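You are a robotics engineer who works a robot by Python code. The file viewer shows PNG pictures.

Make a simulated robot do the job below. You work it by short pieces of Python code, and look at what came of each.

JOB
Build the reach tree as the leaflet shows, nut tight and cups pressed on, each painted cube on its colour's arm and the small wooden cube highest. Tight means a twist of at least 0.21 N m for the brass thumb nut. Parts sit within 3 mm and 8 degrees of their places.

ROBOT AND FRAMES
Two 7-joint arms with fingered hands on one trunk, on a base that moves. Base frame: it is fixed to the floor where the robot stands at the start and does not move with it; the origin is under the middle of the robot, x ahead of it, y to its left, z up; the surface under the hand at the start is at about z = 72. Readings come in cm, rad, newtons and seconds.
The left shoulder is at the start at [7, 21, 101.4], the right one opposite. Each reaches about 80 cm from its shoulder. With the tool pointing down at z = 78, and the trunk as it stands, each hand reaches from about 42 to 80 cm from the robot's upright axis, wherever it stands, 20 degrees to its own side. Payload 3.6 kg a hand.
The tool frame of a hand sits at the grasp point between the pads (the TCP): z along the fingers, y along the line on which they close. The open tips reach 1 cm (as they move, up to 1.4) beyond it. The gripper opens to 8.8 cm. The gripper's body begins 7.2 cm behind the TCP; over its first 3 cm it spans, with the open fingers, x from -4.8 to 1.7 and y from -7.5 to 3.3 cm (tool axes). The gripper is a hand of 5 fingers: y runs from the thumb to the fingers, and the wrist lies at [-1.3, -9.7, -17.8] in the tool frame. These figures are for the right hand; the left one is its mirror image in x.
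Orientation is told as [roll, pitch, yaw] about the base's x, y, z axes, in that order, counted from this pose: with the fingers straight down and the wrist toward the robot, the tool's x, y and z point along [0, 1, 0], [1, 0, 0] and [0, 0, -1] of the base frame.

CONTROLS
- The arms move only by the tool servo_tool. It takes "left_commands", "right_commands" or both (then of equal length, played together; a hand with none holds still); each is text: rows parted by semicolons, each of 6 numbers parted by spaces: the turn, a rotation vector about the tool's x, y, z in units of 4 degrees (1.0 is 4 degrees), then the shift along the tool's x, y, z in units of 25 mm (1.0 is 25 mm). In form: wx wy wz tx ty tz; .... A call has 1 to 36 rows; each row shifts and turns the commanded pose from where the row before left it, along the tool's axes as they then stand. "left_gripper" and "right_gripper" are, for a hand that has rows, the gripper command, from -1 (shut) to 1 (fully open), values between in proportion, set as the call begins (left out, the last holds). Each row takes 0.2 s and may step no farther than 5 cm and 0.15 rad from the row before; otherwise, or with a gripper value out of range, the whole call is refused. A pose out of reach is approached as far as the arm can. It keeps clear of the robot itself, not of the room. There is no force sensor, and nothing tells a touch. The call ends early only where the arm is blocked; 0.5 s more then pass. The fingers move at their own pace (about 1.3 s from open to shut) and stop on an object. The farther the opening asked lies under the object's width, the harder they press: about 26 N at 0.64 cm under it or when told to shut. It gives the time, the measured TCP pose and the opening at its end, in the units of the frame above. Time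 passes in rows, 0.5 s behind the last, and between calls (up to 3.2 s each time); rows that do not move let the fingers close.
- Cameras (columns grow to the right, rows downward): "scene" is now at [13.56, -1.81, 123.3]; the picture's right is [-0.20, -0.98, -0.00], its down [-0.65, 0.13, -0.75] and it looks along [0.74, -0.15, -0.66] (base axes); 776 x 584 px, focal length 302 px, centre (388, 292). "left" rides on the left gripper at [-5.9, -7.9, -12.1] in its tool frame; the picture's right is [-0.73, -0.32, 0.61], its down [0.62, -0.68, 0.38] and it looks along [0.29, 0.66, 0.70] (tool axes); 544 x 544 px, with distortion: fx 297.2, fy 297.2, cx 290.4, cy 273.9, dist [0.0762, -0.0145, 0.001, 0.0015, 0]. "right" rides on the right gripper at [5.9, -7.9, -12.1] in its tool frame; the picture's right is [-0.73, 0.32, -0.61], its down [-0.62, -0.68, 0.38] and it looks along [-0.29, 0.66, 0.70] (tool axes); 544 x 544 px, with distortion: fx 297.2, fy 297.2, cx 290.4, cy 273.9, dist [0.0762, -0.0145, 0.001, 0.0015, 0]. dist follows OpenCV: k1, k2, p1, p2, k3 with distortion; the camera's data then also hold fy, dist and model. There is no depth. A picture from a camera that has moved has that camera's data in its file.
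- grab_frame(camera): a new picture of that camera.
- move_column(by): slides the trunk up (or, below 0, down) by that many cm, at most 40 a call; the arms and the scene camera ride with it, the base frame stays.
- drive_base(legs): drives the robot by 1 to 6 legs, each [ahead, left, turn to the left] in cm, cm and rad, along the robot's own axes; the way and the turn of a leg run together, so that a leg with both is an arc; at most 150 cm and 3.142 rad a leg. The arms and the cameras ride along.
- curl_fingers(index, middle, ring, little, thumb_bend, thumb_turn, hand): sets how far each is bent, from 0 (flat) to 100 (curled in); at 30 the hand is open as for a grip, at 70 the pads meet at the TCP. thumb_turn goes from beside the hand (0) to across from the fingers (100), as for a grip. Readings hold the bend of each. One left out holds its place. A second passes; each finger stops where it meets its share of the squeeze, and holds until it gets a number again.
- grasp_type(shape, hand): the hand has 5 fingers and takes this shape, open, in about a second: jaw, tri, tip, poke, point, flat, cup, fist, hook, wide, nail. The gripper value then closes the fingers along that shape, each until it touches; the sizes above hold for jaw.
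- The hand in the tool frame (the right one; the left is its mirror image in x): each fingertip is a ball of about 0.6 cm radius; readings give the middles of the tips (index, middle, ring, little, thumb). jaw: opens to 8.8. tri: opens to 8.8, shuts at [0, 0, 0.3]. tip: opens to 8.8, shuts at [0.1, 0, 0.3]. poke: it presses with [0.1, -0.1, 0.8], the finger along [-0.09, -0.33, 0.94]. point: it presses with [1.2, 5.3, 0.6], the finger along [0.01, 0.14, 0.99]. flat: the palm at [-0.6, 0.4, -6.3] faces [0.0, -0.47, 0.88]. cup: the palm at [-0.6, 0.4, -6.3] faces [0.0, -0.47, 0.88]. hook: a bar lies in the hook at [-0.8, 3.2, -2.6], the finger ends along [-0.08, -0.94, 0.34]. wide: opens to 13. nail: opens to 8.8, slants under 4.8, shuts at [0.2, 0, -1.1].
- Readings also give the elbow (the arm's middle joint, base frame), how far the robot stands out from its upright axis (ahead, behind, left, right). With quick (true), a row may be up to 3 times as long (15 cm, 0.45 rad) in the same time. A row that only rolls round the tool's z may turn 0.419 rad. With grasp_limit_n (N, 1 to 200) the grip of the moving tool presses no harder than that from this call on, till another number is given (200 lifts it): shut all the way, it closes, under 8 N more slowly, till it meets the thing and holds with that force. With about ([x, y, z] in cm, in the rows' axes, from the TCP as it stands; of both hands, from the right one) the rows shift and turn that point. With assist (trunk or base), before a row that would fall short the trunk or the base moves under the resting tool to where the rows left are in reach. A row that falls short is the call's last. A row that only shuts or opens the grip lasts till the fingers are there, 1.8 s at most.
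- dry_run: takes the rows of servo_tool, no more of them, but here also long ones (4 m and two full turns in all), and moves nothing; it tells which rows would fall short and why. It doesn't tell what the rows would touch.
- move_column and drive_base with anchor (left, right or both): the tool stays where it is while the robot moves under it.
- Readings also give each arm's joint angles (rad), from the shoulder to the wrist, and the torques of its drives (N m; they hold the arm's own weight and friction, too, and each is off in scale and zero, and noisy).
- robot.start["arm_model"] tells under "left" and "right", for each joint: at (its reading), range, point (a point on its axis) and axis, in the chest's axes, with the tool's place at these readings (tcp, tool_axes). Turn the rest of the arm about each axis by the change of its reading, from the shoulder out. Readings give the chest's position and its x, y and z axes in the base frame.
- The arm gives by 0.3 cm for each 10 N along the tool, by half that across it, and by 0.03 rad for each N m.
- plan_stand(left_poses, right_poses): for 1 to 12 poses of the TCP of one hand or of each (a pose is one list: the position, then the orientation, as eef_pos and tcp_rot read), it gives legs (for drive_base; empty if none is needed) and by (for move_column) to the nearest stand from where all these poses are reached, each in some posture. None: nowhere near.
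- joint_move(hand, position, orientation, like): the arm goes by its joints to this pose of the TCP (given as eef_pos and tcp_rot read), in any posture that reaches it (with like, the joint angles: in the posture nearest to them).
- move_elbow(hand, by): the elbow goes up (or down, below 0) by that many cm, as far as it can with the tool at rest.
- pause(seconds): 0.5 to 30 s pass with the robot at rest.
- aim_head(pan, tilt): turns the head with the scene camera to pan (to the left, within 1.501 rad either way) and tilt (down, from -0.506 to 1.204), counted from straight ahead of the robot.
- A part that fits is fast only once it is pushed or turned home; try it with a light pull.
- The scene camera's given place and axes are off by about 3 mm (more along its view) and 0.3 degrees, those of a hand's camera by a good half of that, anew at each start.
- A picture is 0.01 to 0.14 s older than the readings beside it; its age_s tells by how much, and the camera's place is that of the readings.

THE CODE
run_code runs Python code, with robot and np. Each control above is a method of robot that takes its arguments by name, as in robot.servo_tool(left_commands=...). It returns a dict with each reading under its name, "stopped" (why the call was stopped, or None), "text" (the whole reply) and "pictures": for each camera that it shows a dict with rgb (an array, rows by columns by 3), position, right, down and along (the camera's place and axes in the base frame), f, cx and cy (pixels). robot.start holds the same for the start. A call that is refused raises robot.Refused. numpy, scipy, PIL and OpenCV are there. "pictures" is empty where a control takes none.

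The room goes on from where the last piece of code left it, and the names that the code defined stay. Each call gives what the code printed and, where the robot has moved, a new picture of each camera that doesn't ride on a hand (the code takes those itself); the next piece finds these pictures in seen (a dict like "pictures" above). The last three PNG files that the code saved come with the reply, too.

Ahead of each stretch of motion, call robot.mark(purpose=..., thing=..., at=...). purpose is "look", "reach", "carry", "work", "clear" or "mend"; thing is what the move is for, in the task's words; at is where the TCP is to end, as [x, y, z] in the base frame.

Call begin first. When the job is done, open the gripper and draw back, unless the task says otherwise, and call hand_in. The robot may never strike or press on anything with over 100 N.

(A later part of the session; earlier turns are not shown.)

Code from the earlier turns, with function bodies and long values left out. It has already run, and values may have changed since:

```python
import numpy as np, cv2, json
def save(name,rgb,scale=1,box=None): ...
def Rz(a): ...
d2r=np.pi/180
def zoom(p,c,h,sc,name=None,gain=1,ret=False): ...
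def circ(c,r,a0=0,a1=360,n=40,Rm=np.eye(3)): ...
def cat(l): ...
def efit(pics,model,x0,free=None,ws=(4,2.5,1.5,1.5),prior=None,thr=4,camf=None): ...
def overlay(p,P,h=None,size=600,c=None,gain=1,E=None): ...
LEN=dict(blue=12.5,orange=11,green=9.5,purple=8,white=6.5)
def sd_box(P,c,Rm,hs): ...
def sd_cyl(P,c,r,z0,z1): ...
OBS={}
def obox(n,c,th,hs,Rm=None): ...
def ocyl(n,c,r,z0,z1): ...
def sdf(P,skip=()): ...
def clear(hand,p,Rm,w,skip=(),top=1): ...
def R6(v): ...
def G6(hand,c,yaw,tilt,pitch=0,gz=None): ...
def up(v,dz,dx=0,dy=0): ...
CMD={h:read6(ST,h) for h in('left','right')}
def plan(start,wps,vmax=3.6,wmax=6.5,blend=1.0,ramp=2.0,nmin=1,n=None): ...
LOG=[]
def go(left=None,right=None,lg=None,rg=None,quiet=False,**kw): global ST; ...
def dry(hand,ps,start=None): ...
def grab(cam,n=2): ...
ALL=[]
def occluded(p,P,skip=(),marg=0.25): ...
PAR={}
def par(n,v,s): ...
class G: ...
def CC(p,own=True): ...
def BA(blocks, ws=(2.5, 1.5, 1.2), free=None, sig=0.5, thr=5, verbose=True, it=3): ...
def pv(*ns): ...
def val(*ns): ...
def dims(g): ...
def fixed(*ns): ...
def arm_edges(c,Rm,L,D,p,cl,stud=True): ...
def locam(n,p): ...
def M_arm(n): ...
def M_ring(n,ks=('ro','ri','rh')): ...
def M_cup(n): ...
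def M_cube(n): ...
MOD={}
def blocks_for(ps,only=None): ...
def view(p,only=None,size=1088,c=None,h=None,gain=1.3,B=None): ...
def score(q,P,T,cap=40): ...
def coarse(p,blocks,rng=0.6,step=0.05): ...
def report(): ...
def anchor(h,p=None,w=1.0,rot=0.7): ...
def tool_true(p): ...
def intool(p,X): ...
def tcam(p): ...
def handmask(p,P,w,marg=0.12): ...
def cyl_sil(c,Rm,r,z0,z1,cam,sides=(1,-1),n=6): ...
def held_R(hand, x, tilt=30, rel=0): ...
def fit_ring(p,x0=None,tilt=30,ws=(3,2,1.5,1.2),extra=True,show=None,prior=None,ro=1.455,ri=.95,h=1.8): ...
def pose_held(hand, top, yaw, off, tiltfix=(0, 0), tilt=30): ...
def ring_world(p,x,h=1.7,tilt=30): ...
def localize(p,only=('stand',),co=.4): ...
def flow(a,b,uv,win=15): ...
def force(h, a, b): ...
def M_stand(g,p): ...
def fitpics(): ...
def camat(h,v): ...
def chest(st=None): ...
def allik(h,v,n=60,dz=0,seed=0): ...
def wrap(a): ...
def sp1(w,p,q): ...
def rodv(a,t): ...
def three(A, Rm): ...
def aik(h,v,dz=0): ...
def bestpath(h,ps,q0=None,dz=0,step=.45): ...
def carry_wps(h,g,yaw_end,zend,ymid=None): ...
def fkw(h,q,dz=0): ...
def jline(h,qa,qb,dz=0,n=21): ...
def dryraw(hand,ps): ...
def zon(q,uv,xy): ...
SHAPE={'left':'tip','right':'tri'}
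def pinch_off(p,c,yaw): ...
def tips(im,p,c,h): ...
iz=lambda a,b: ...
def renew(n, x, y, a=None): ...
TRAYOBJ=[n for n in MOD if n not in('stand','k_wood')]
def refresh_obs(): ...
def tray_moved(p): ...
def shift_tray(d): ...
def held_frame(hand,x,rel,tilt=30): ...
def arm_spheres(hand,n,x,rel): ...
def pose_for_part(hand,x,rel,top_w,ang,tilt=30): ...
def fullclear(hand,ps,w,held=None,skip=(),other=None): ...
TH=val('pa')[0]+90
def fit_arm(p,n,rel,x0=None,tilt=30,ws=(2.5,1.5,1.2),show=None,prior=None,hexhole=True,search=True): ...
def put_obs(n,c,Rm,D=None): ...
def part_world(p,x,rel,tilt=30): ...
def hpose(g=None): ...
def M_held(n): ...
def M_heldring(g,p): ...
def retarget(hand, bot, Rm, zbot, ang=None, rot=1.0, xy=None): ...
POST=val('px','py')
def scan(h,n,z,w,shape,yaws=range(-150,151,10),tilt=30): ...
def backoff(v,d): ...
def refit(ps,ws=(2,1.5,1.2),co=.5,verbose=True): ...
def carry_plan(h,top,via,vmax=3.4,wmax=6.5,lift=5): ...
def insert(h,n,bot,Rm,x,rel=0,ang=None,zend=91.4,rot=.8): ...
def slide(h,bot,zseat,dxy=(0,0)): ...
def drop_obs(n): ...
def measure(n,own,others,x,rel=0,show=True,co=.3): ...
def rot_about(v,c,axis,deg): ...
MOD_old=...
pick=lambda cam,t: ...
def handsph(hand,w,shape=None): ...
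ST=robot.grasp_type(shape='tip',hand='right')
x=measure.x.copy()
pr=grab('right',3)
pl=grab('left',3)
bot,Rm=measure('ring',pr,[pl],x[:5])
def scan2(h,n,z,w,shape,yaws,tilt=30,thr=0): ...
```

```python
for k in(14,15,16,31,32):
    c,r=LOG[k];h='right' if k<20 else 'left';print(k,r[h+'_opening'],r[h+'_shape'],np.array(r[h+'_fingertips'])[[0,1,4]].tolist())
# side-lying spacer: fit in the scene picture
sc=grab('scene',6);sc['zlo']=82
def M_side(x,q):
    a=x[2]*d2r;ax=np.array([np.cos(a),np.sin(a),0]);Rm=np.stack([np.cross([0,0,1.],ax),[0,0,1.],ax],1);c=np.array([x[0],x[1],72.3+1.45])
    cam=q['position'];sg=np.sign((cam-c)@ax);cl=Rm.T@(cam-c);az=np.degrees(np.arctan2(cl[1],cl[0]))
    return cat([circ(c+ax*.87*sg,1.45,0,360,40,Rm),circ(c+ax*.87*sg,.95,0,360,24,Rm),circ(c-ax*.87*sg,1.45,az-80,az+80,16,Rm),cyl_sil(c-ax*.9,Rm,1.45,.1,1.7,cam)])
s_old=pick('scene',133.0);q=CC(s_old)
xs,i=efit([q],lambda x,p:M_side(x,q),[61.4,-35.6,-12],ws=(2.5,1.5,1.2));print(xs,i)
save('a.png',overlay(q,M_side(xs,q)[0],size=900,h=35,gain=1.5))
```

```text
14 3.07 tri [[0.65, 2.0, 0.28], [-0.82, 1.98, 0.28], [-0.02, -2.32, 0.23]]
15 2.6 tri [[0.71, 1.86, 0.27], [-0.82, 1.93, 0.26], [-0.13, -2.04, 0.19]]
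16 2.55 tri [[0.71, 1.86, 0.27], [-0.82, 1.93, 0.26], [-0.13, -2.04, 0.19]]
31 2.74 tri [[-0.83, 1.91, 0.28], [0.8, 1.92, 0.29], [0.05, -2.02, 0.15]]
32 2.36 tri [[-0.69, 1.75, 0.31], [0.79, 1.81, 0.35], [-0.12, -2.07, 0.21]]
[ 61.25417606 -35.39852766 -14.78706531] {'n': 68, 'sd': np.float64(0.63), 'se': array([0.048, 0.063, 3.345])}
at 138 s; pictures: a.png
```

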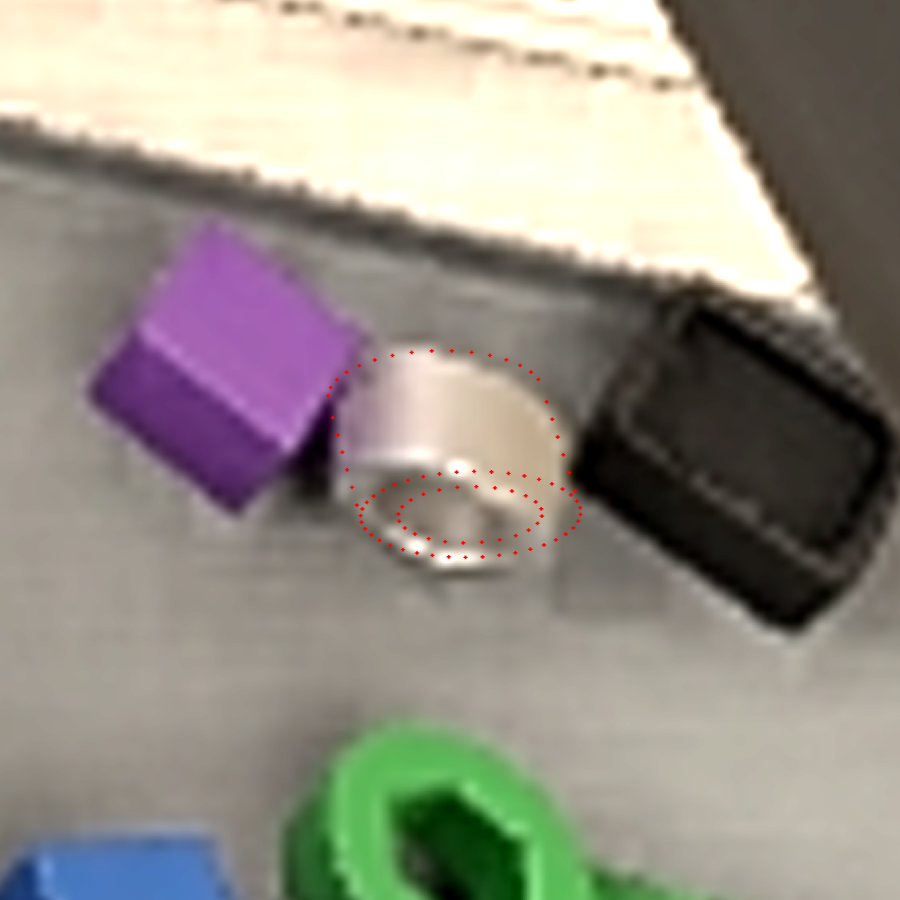

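```python
best=sorted(((score(q,*M_side([a,b,c],q)),a,b,c) for a in np.arange(60.8,61.9,.1) for b in np.arange(-35.9,-34.7,.1) for c in range(-50,-10,3)),reverse=True)[:5];print(np.round(best,2))
xs,i=efit([q],lambda x,p:M_side(x,q),list(best[0][1:]),ws=(1.2,1.2));print(xs,i)
save('a.png',overlay(q,M_side(xs,q)[0],size=900,h=35,gain=1.5))
print(val('k_purplex','k_purpley','k_purplea'),val('c5x','c5y','c5a'))
```

```text
[[629.46  61.2  -35.3  -32.  ]
 [625.65  61.2  -35.3  -29.  ]
 [618.36  61.3  -35.3  -32.  ]
 [618.33  61.3  -35.3  -29.  ]
 [617.98  61.2  -35.4  -35.  ]]
[ 61.24179116 -35.32507556 -36.16864397] {'n': 92, 'sd': np.float64(0.38), 'se': array([0.02 , 0.023, 1.756])}
[ 62.68603202 -33.16804228  27.87550354] [ 60.94120959 -39.70241536  29.11240629]
at 138 s; pictures: a.png
```

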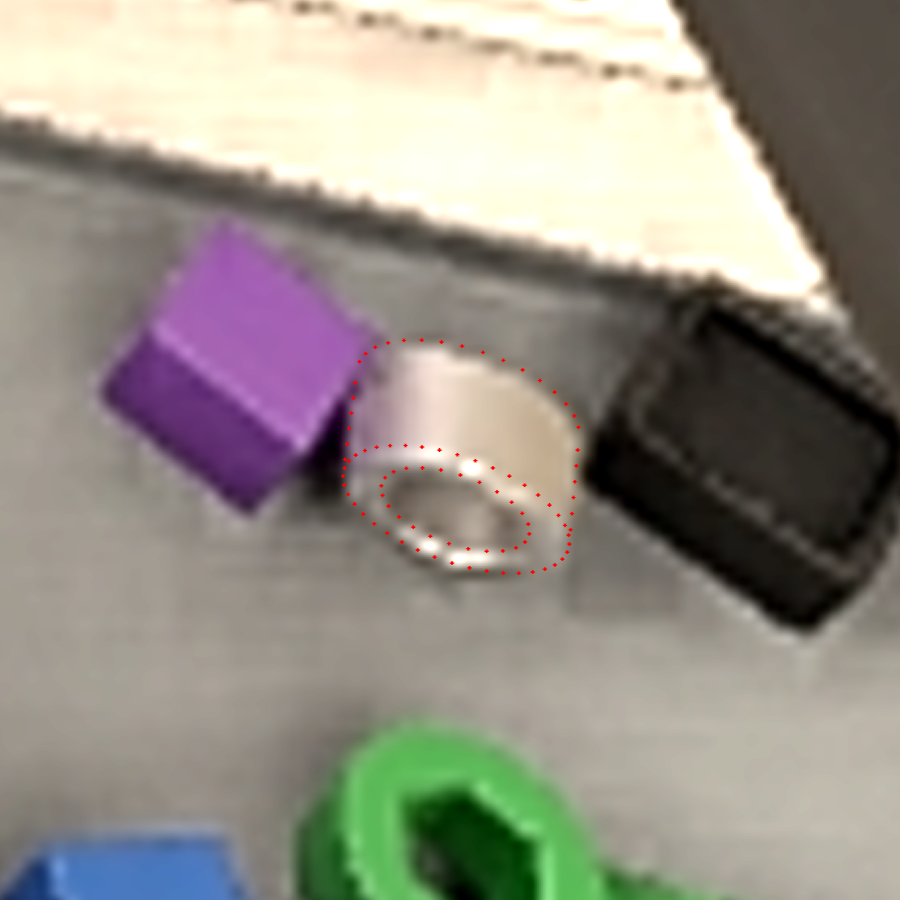

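```python
MOD['k_purple']=MOD_old['k_purple'];TRAYOBJ.append('k_purple')
for p in ALL:
    if p.get('st') and p['st']['clock']<114 and 'k_purple' in p['obs']:p['obs']=dict(p['obs']);p['obs']['old_kp']=p['obs'].pop('k_purple')
    elif not p.get('st') and 'k_purple' in p.get('obs',{}):p['obs']=dict(p['obs']);p['obs']['old_kp']=p['obs'].pop('k_purple')
par('k_purplex',62.8,1);par('k_purpley',-32.9,1);par('k_purplea',28,5)
s1_=pick('scene',133.0);s2_=pick('scene',114.2)
print(val('c5x','c5y','c5a'))
refit([s1_,s2_]);print(val('k_purplex','k_purpley','k_purplea'),val('c5x','c5y','c5a'),val('greenx','greeny','greena'))
save('a.png',view(s1_,size=1000,c=(560,460),h=50))
```

```text
[ 60.94120959 -39.70241536  29.11240629]
BA n 1596 sd 0.226
[ 62.99486948 -32.71029595  34.6968995 ] [ 60.95690606 -39.78763449  28.99419448] [ 56.66291304 -32.30212749 248.57090915]
at 138 s; pictures: a.png
```

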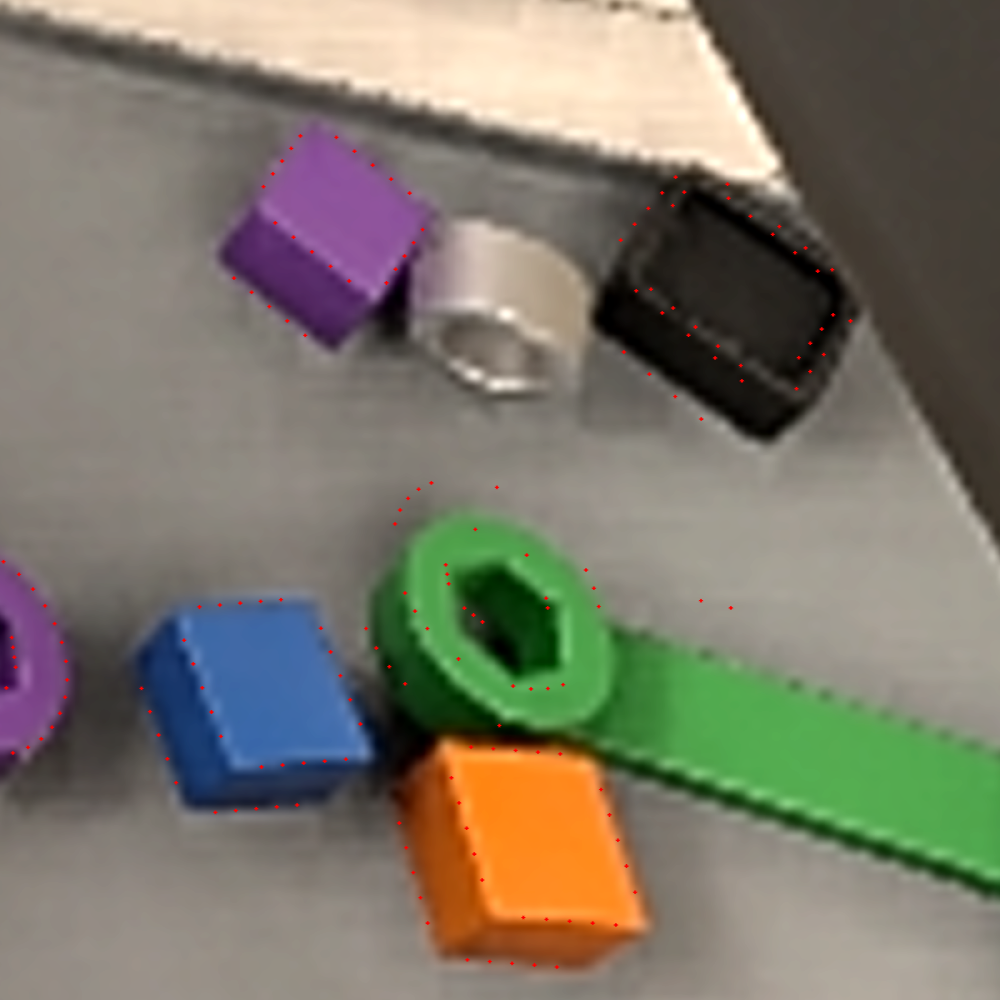

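```python
def renew_before(n,t):
    for p in ALL:
        if (not p.get('st') or p['st']['clock']<t) and 'obs' in p:
            for k in MOD[n][1]:
                if k in p['obs']:p['obs']=dict(p['obs']);p['obs']['old_'+k+str(t)]=p['obs'].pop(k)
def search_part(n,p,r=1,da=8):
    q=CC(p);m=MOD[n][0];x0=val(n+'x',n+'y',n+'a').copy() if n+'a' in PAR else np.r_[val(n+'x',n+'y'),0];P,T=m(G(),p);c=np.r_[x0[:2],0]
    ok=~occluded(q,P,MOD[n][1]);P,T=P[ok],T[ok]
    b=max((score(q,(P-c)@Rz(a*d2r).T+c+[u,v,0],T@Rz(a*d2r).T),u,v,a) for u in np.arange(-r,r+.01,.1) for v in np.arange(-r,r+.01,.1) for a in np.arange(-da,da+.1,1.))
    par(n+'x',x0[0]+b[1],1);par(n+'y',x0[1]+b[2],1)
    if n+'a' in PAR:par(n+'a',x0[2]+b[3],5)
    refresh_obs()
    for k in MOD[n][1]:p['obs'][k]=OBS[k]
    return b
for n in('green','c5'):renew_before(n,114);print(search_part(n,s1_,r=.9,da=6))
for k in MOD['green'][1]:s2_['obs'][k]=OBS[k]
refit([s1_,s2_]);print(val('k_purplex','k_purpley','k_purplea'),val('c5x','c5y','c5a'),val('greenx','greeny','greena'))
save('a.png',view(s1_,size=1000,c=(575,470),h=60))
_sdf0=sdf
def sdf(P,skip=()):
    out={}
    for n,o in OBS.items():
        if n in skip: continue
        out[n]=sd_box(P,*o[1:]) if o[0]=='b' else sd_cyl(P,*o[1:])
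        if n=='s5side':
            L=(P-o[1])@o[2];a=np.hypot(L[:,1],L[:,2])-1.45;b=np.abs(L[:,0])-.9;out[n]=np.hypot(np.maximum(a,0),np.maximum(b,0))+np.minimum(np.maximum(a,b),0)
    return out
obox('s5side',(61.24,-35.33,73.75),-34,[.9,1.45,1.45])
for sh,z in(('tip',73.5),('tri',73.58)):
    for tilt in(24,28):scan2('right','green',z,4.1,sh,range(-150,151,5),tilt,thr=-.1)
```

```text
(np.float32(951.5075), np.float64(-0.6000000000000001), np.float64(0.09999999999999976), np.float64(-5.0))
(np.float32(283.47134), np.float64(-0.1000000000000002), np.float64(-0.1000000000000002), np.float64(5.0))
BA n 1726 sd 0.209
[ 63.00260809 -32.72700572  34.87409217] [ 60.88933614 -40.01732953  36.95717463] [ 56.06478177 -32.20974741 243.47697056]
right green tip 73.5 24  15:0.12(k_orange/thu) 20:0.21(green_ba/thu) 25:0.05(green_ba/thu) 30:-0.09(green_ba/thu)
right green tip 73.5 28  15:0.12(k_orange/thu) 20:0.05(s5side/cur) 25:0.04(s5side/cur) 30:-0.09(green_ba/thu)
right green tri 73.58 24  15:0.12(k_orange/thu) 20:0.25(green_ba/thu) 25:0.10(green_ba/thu) 30:-0.03(green_ba/thu)
right green tri 73.58 28  15:0.12(k_orange/thu) 20:0.10(s5side/cur) 25:0.09(s5side/cur) 30:-0.03(green_ba/thu)
at 138 s; pictures: a.png
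```

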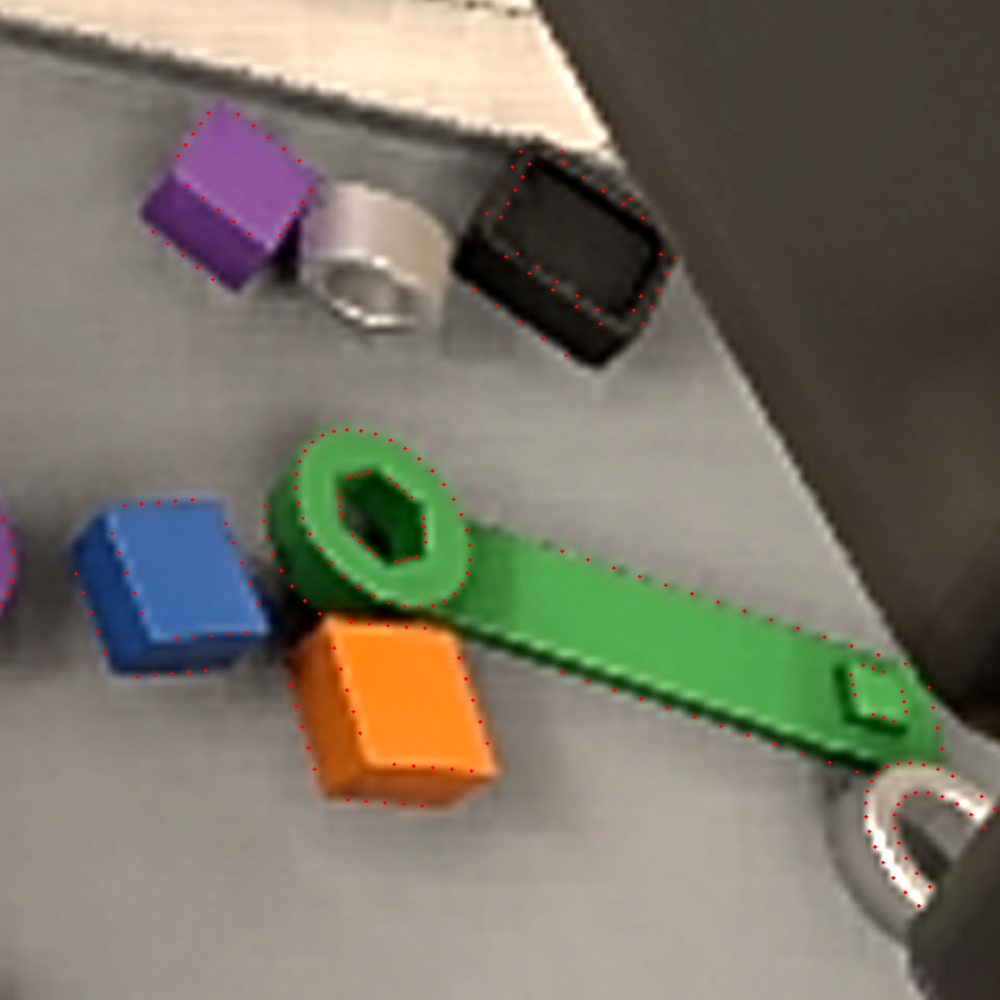

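```python
h='right';yaw=19;tl=26
g=G6(h,(*val('greenx','greeny'),73.58),yaw,tl);pre=up(g,4.5)
a=CMD[h];b=backoff(a,6)
ps=plan(a,[b,np.r_[79,-6,92,tl,0,15],np.r_[60,-27,84,tl,0,yaw],pre],blend=.9,ramp=2.5)
print(len(ps),fullclear(h,ps,4.4,skip=('t_s3',)))
SHAPE[h]='tri'
print('open wide',clear(h,pre[:3],R6(pre),8.8,top=3));print(clear(h,g[:3],R6(g),4.1,top=7))
rel=val('greena')[0]-yaw;x0=np.array([0,0,.72,30-tl,0,0])
top=pose_for_part(h,x0,rel,np.r_[POST,94.9+1.94],TH+120);print(top,rel)
back=plan(g,[up(g,5),np.r_[61,-26,83,tl,0,15],np.r_[79,-6,95,tl,0,-5],up(top,2,-2,-1),top,up(top,-12)],vmax=5,wmax=8,blend=.8,ramp=.1)
t=dry(h,ps+[g]+back);print(len(back),t)
print(fullclear(h,plan(top,[up(top,-12)],vmax=1),2.6))
SHAPE[h]='tip'
```

```text
20 [(0.61, 'post', 'curled', 0), (1.27, 'orange_hub', 'thumb', 0), (1.84, 'stub', 'palm', 0), (2.35, 'orange_bar', 'nail', 0), (2.6, 'k_orange', 'nail', 19)]
open wide [(2.52, 'k_purple', 'index'), (3.11, 'k_orange', 'nail'), (3.44, 's5side', 'index')]
[(0.24, 's5side', 'curled'), (0.28, 'green_bar', 'thumb'), (0.29, 'k_orange', 'thumb'), (0.33, 'table', 'nail'), (0.34, 'green_hub', 'thumb'), (0.49, 'k_purple', 'index'), (1.96, 'c5', 'curled')]
[ 93.08440146   7.13223361  96.3913921   26.           0.         -21.55096087] 224.47697056302673
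16 every row is in reach
[(0.28, 'post', 'index', 4), (0.32, 't_s3', 'nail', 13), (0.8, 'stub', 'index', 2), (1.88, 'orange_hub', 'nail', 13), (3.52, 'orange_bar', 'nail', 13)]
at 138 s; pictures: scene
```

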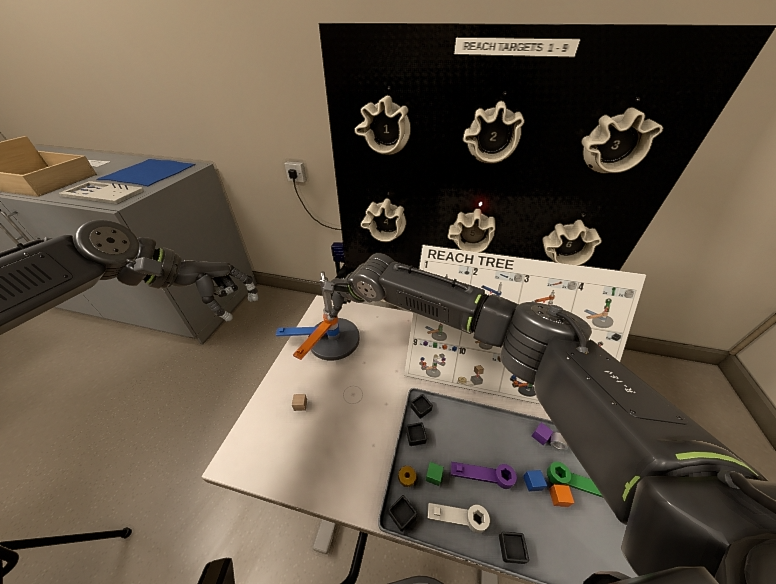

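```python
robot.mark(purpose='clear',thing='spacer',at=list(b[:3]))
go(right=[CMD['right']],rg=4.4,quiet=True)
STACK=82.9
robot.mark(purpose='reach',thing='green arm',at=list(g[:3]))
go(right=ps)
ST=robot.grasp_type(shape='tri',hand='right');SHAPE['right']='tri'
pr=grab('right',3);pl=grab('left',3);sc=grab('scene',3)
refit([pr,sc,pl]);print(val('greenx','greeny','greena'),val('k_orangex','k_orangey','k_orangea'),val('s4x','s4y'))
im=view(pr,size=1088,c=(272,272),h=272);save('a.png',tips(im,pr,(272,272),272))
save('b.png',pl['rgb'],1.5)
```

```text
TEXT ["right joints allow a turn about the tool's z of: [1.222, -0.349]"]
TEXT ["right joints allow a turn about the tool's z of: [0.175, -1.745]"]
right at [ 56.15 -32.34  78.4   25.95   0.23  18.91] err [ 0.04 -0.01  0.05 -0.05  0.23 -0.09] open 4.42 
   q [1.215, 1.984, -2.002, 2.169, 2.337, -0.382, -0.792] elbow [28.44, -48.88, 113.2]
stopped None t 144.6 chest [27.94, 1.33, 111.16]
BA n 1501 sd 0.259
right own [ 0.03 -0.07 -0.01  0.03 -0.05 -0.04] tool [ 56.21 -32.31  78.33  25.87   0.1   18.89] cmd [ 56.11 -32.33  78.35  26.     0.    19.  ]
left own [-0.01 -0.01  0.    0.02  0.04  0.19] tool [ 84.89  21.91  94.12 -29.85   0.07 -34.63] cmd [ 85.  22.  94. -30.   0. -35.]
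[ 56.08260683 -32.16844986 243.38691825] [ 52.86521481 -30.6271298  -11.76579858] [ 49.15813201 -40.01004094]
at 146 s; pictures: scene, a.png, b.png
```

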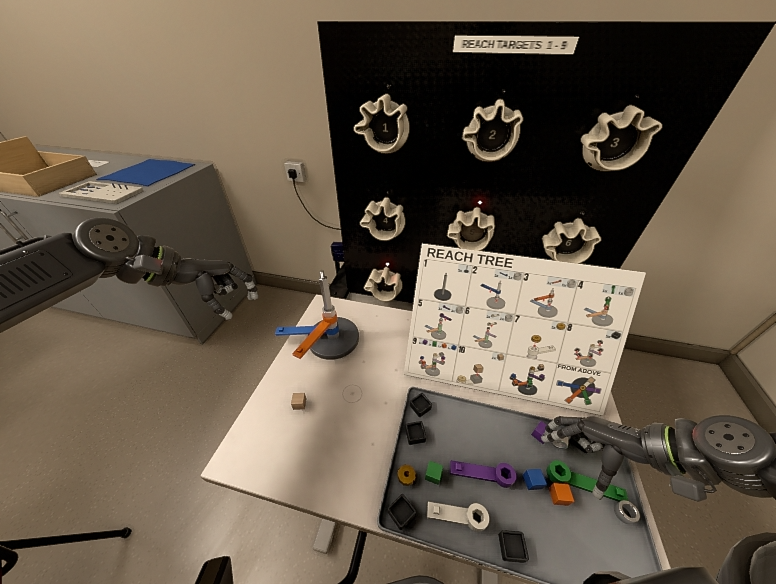

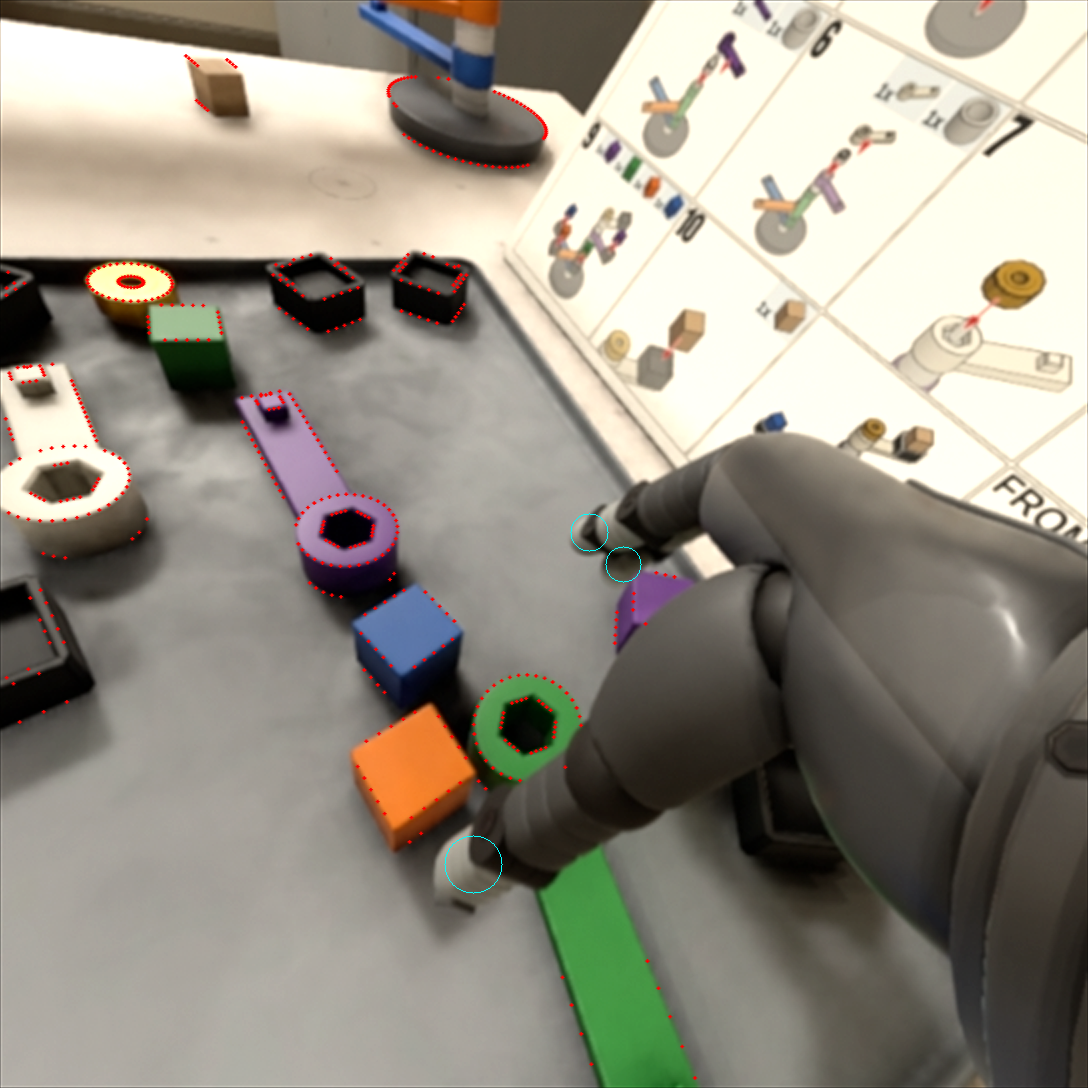

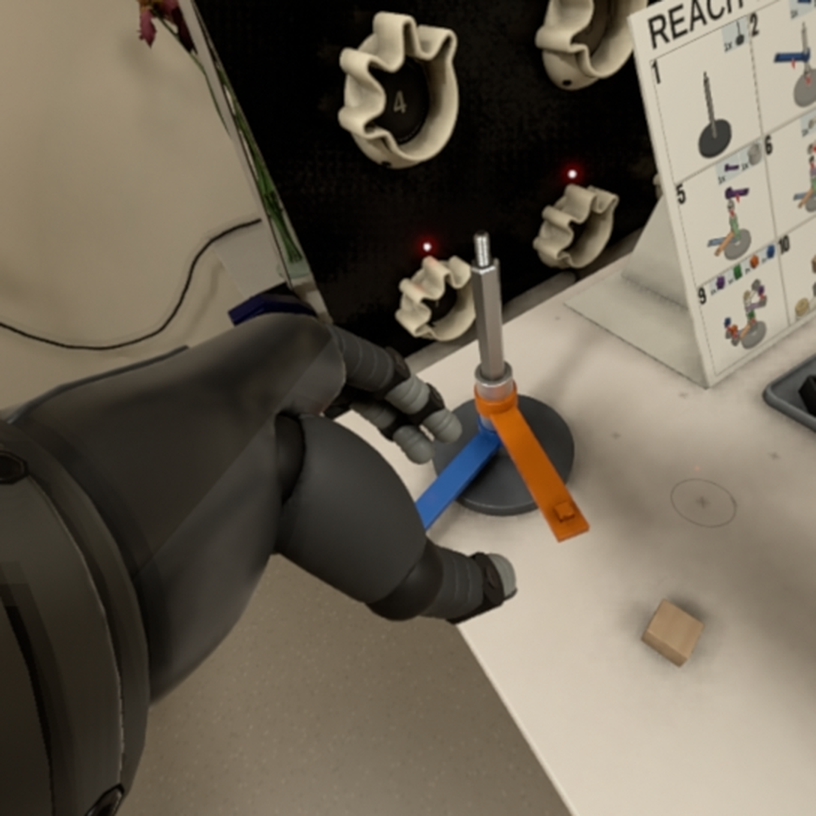

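```python
anchor('right',pr)
g=G6('right',(*val('greenx','greeny'),73.56),19,26);print(clear('right',g[:3],R6(g),4.15,top=6))
a=CMD['right']
ps=[a*(1-s)+up(g,2.6)*s for s in(.1,.35,.67,1)]+[up(g,d) for d in(1.9,1.2,.6,.18,0)]
ref=ST;go(right=ps,rg=4.15);print('F',force('right',ref,ST))
pr=grab('right',3);pr['zlo']=STACK+.4
localize(pr,only=('white','k_blue','c4','c3','c2','c1','k_wood','k_orange','purple','k_green','nut'))
print(pinch_off(pr,np.r_[val('greenx','greeny'),74.3],19),ST['right_fingertips'])
bl=blocks_for([pr],('green','k_orange'));B=BA.B
im=view(pr,size=1000,c=(272,340),h=140);save('a.png',tips(im,pr,(272,340),140))
x,i=fit_arm(pr,'green',val('greena')[0]-19,x0=[0,0,.72,4,0,0],show='b.png');print(x.round(2),i)
```

```text
anchor right [ 0.08  0.03  0.03 -0.1   0.14 -0.1 ]
[(0.23, 's5side', 'curled'), (0.28, 'green_bar', 'thumb'), (0.28, 'k_orange', 'thumb'), (0.31, 'table', 'nail'), (0.37, 'green_hub', 'thumb'), (0.44, 'k_purple', 'index')]
TEXT ["right joints allow a turn about the tool's z of: [0.175, -2.618]"]
right at [ 56.04 -32.38  73.95  25.95   0.06  18.79] err [-0.09 -0.09  0.12 -0.05  0.06 -0.21] open 4.06 
   q [1.381, 1.892, -2.264, 2.068, 2.447, -0.314, -0.969] elbow [30.03, -49.35, 110.83]
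stopped None t 147.8 chest [27.95, 1.32, 111.16]
F [-2.3 -3.2  5. ]
loc n 326 sd 0.36 own [-0.05 -0.03  0.07 -0.06 -0.03 -0.02] tool [ 56.19 -32.27  73.86  25.91   0.05  18.87] cmd [ 56.13 -32.29  73.83  26.     0.    19.  ]
[-0.07 -0.    0.71] [[0.69, 2.74, 0.23], [-0.74, 2.61, 0.25], [-2.09, -0.58, -4.56], [-3.15, -0.68, -5.19], [-0.01, -2.69, 0.35]]
[-0.13 -0.    0.61  2.66 -0.05 -0.21] {'n': 64, 'sd': np.float64(0.27), 'se': array([0.016, 0.007, 0.028, 0.432, 0.265, 0.171])}
at 148 s; pictures: scene, a.png, b.png
```

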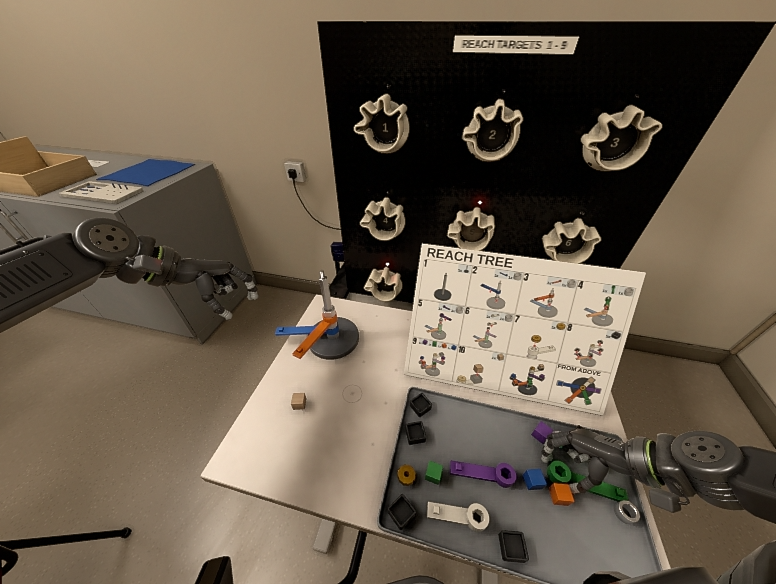

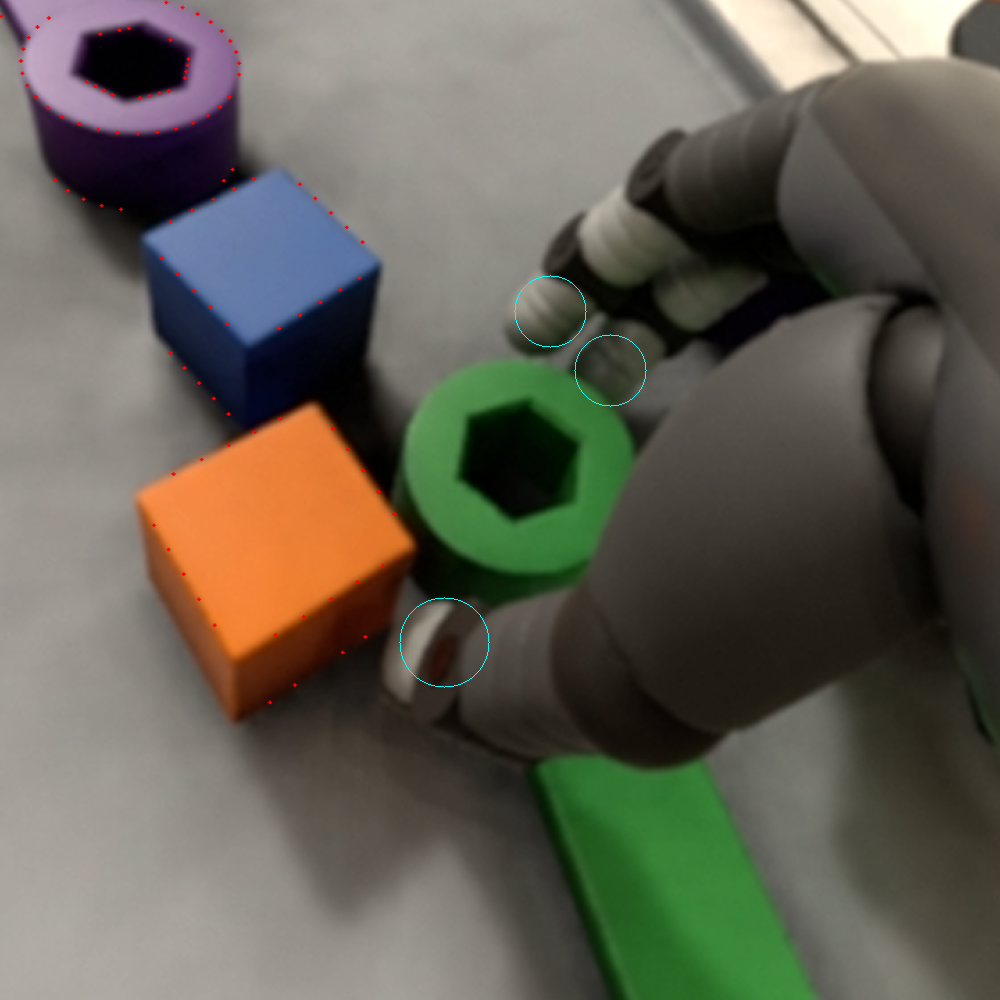

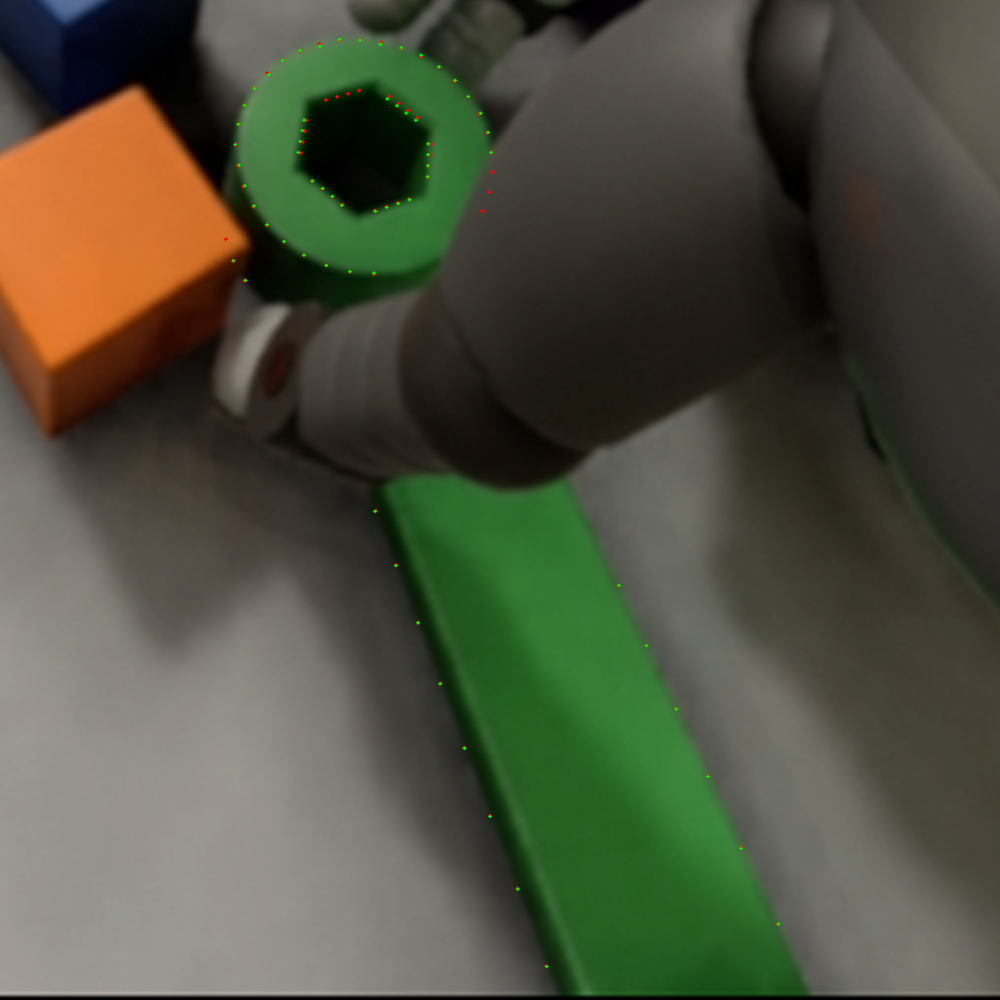

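```python
for cam,t,n,rel_ in(('right',39.8,'blue',None),):
    pass
go(right=[up(CMD['right'],-.11,-.05,0)],quiet=True);ref=ST
go(right=[CMD['right']],rg=0,grasp_limit_n=22);print(ST['right_fingertips'],force('right',ref,ST))
pr=grab('right',3);rel=val('greena')[0]-19
x,i=fit_arm(pr,'green',rel,x0=[0,0,.72,4,0,0],show='b.png');print(x.round(2),i)
p14=pick('right',39.8);print('blue was',[LOG[14][1]['right_fingertips'][k] for k in(0,1,4)])
save('a.png',np.hstack([zoom(p14,(272,320),70,5,gain=1.4)[0],zoom(pr,(272,320),70,5,gain=1.4)[0]]))
```

```text
TEXT ["right joints allow a turn about the tool's z of: [0.175, -2.618]"]
TEXT ["right joints allow a turn about the tool's z of: [0.175, -2.618]"]
right at [ 55.94 -32.32  73.84  25.9    0.23  18.96] err [-0.14 -0.03  0.12 -0.1   0.23 -0.04] open 2.63 
   q [1.389, 1.892, -2.276, 2.066, 2.45, -0.312, -0.979] elbow [30.28, -48.96, 110.75]
stopped None t 149.7 chest [27.95, 1.32, 111.16]
[[0.79, 1.94, 0.33], [-0.71, 2.01, 0.28], [-2.02, -0.54, -5.13], [-2.94, -0.59, -5.56], [-0.04, -1.95, 0.21]] [-0.3 -0.4 -0.5]
[ 0.27 -0.05  0.19  5.93 -6.5   1.89] {'n': 54, 'sd': np.float64(0.24), 'se': array([0.022, 0.008, 0.034, 0.544, 0.332, 0.237])}
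blue was [[0.65, 2.0, 0.28], [-0.82, 1.98, 0.28], [-0.02, -2.32, 0.23]]
at 150 s; pictures: scene, b.png, a.png
```

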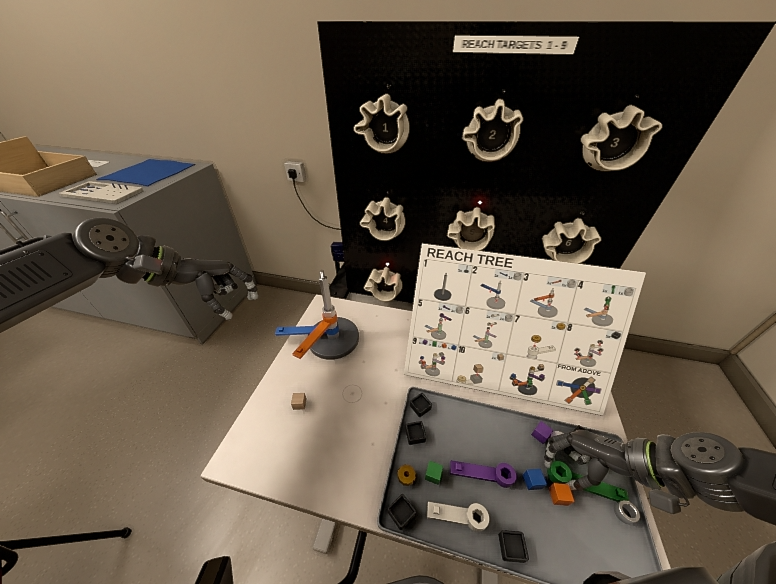

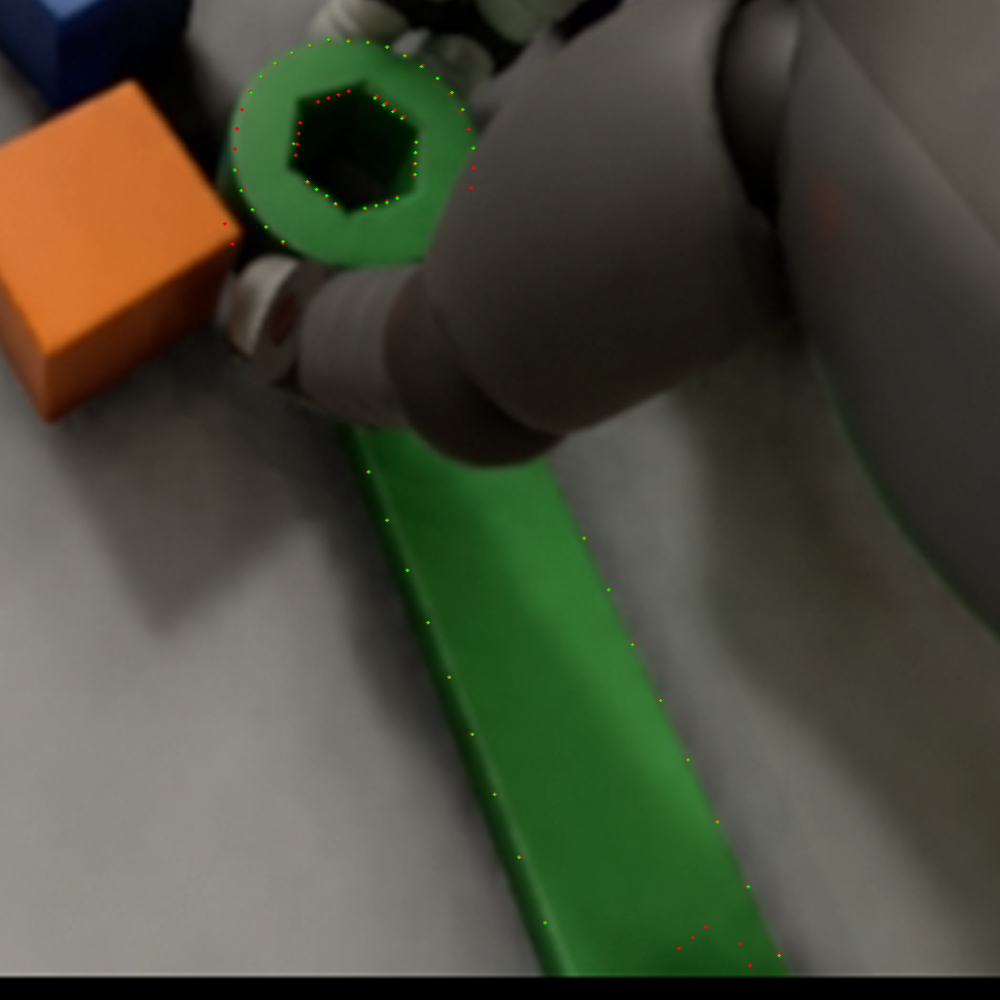

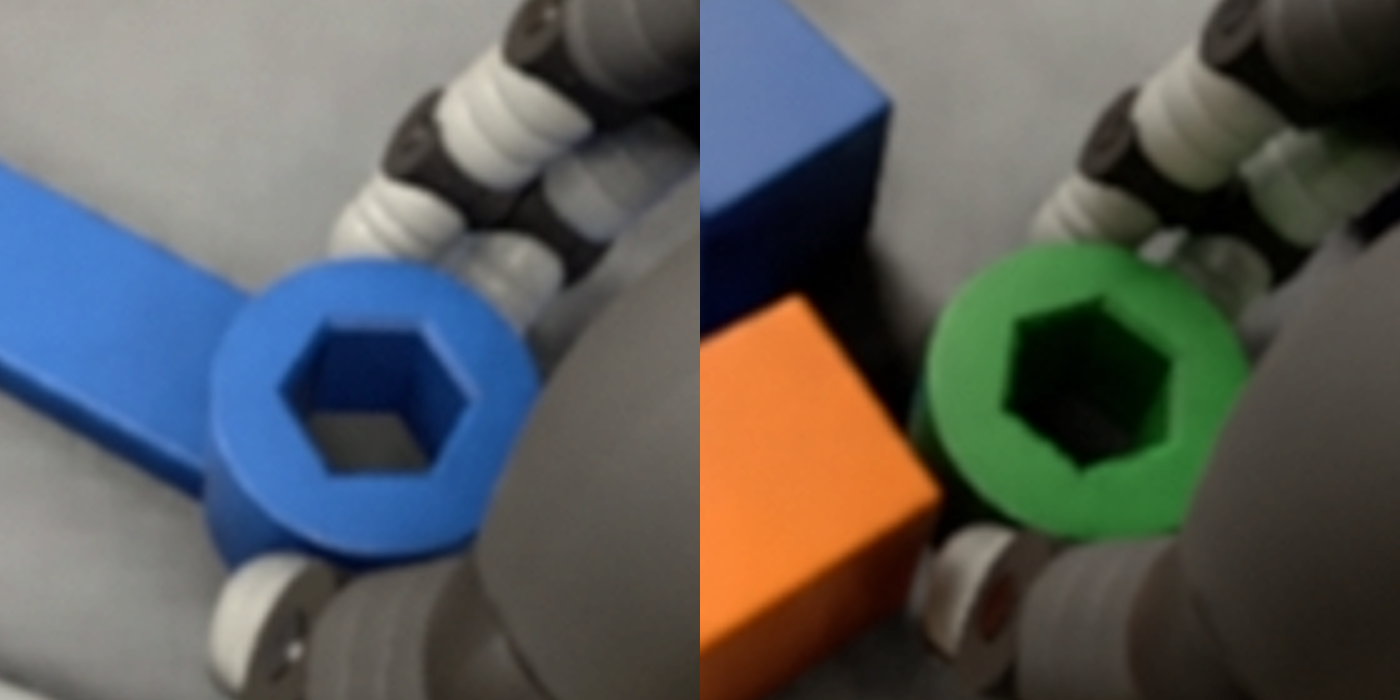

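```python
drop_obs('green')
robot.mark(purpose='carry',thing='green arm',at=[93.1,7.1,84.4])
go(right=plan(CMD['right'],[up(CMD['right'],4.5)],vmax=1.6,ramp=2));print(ST['right_fingertips'])
pr=grab('right',3)
x,i=fit_arm(pr,'green',rel,x0=[0.0,-.05,.7,5,-2,1.5],show='b.png');print(x.round(2),i)
```

```text
TEXT ["right joints allow a turn about the tool's z of: [0.175, -1.745]"]
right at [ 56.02 -32.39  78.39  26.24   0.    18.79] err [-0.06 -0.1   0.17  0.24  0.   -0.21] open 2.63 
   q [1.236, 1.988, -2.025, 2.168, 2.346, -0.387, -0.808] elbow [28.34, -48.82, 113.41]
stopped None t 151.5 chest [27.95, 1.32, 111.16]
[[0.79, 1.94, 0.33], [-0.71, 2.01, 0.28], [-2.06, -0.48, -5.55], [-3.07, -0.53, -5.86], [-0.04, -1.95, 0.21]]
[-0.01 -0.09  0.68  4.75 -0.37 -0.76] {'n': 54, 'sd': np.float64(0.29), 'se': array([0.023, 0.009, 0.04 , 0.492, 0.381, 0.208])}
at 151 s; pictures: scene, b.png
```

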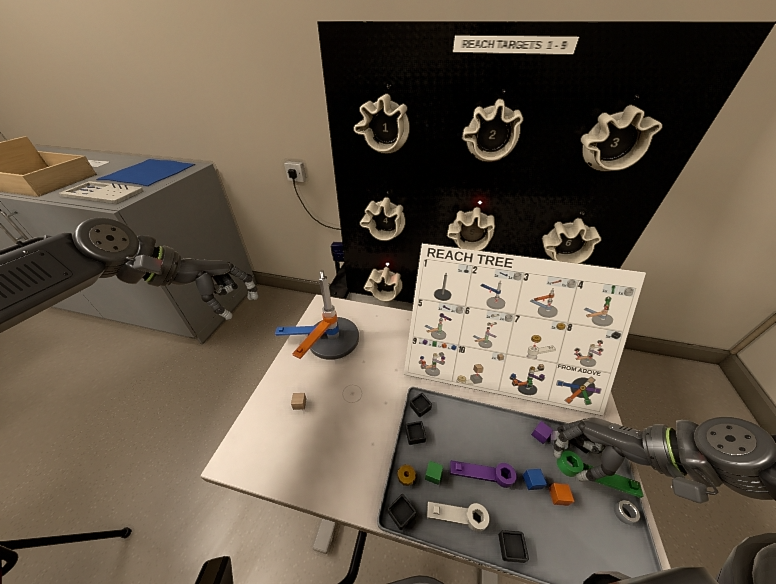

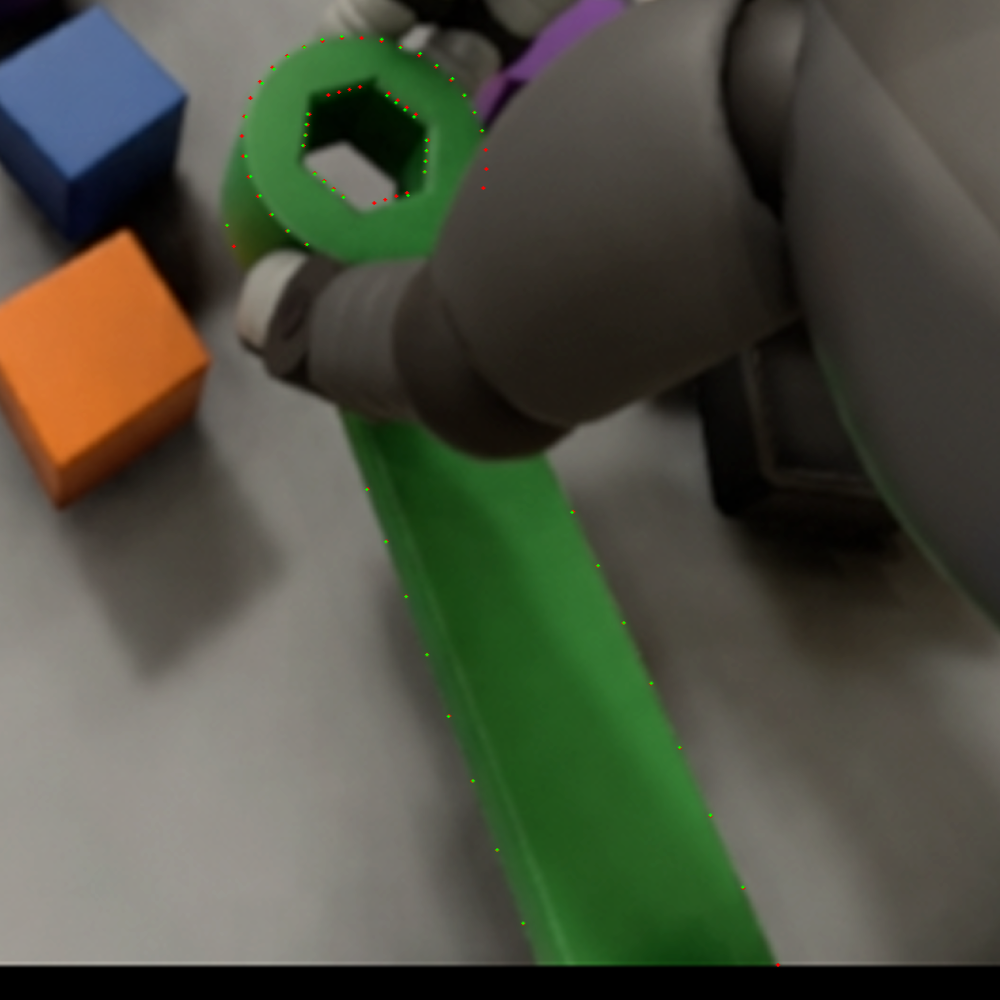

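```python
h='right';top=pose_for_part(h,x,rel,np.r_[POST,95.0+1.94],TH+120);print(top)
ps=carry_plan(h,top,[np.r_[61,-26,84,26,0,15],np.r_[79,-6,95,26,0,-5]],lift=1.5,vmax=3.2)
held=arm_spheres(h,'green',x,rel)
fc=fullclear(h,ps,2.6,held=held);print(len(ps),fc);t=dry(h,ps+[up(top,-6),up(top,-12)]);print(t);assert 'every' in t and fc[0][0]>.3
go(right=ps)
pr=grab('right',3);pl=grab('left',3);sc=grab('scene',3)
x,i=fit_arm(pr,'green',rel,x0=x);print(x.round(2),i)
bot,Rm=measure('green',pr,[pl,sc],x,rel)
```

```text
[ 93.12207707   7.21395309  96.52376387  25.2479849    0.40065749 -20.71606899]
22 [(1.15, 'stub', 'held', 21), (2.51, 'k_orange', 'held', 0), (2.71, 's4', 'held', 0), (2.79, 'post', 'held', 21), (3.05, 'k_blue', 'held', 0)]
every row is in reach
TEXT ["right joints allow a turn about the tool's z of: [1.047, -1.047]"]
right at [ 92.97   7.23  96.7   25.32   0.29 -20.4 ] err [-0.15  0.02  0.18  0.08 -0.11  0.32] open 2.55 
   q [1.559, 0.307, -1.536, 1.417, 0.88, -1.218, 1.798] elbow [66.77, -23.31, 111.84]
stopped None t 157.3 chest [28.27, 1.64, 112.04]
[-0.05 -0.19  0.7  11.4  -0.37 -1.75] {'n': 61, 'sd': np.float64(0.37), 'se': array([0.03 , 0.012, 0.046, 0.556, 0.502, 0.264])}
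one cam [-0.15 -0.22] 96.97 | joint top [-0.21 -0.21] bot [-0.104 -0.006] zbot 95.16 tilt [ 6.  -3.1] dir -157.7 vs flats -0.6 se [0.02 0.02 0.03 0.28 0.16 0.16] in hand [-0.11 -0.2   0.78 11.51 -0.81 -1.6 ]
at 157 s; pictures: scene, a.png
```

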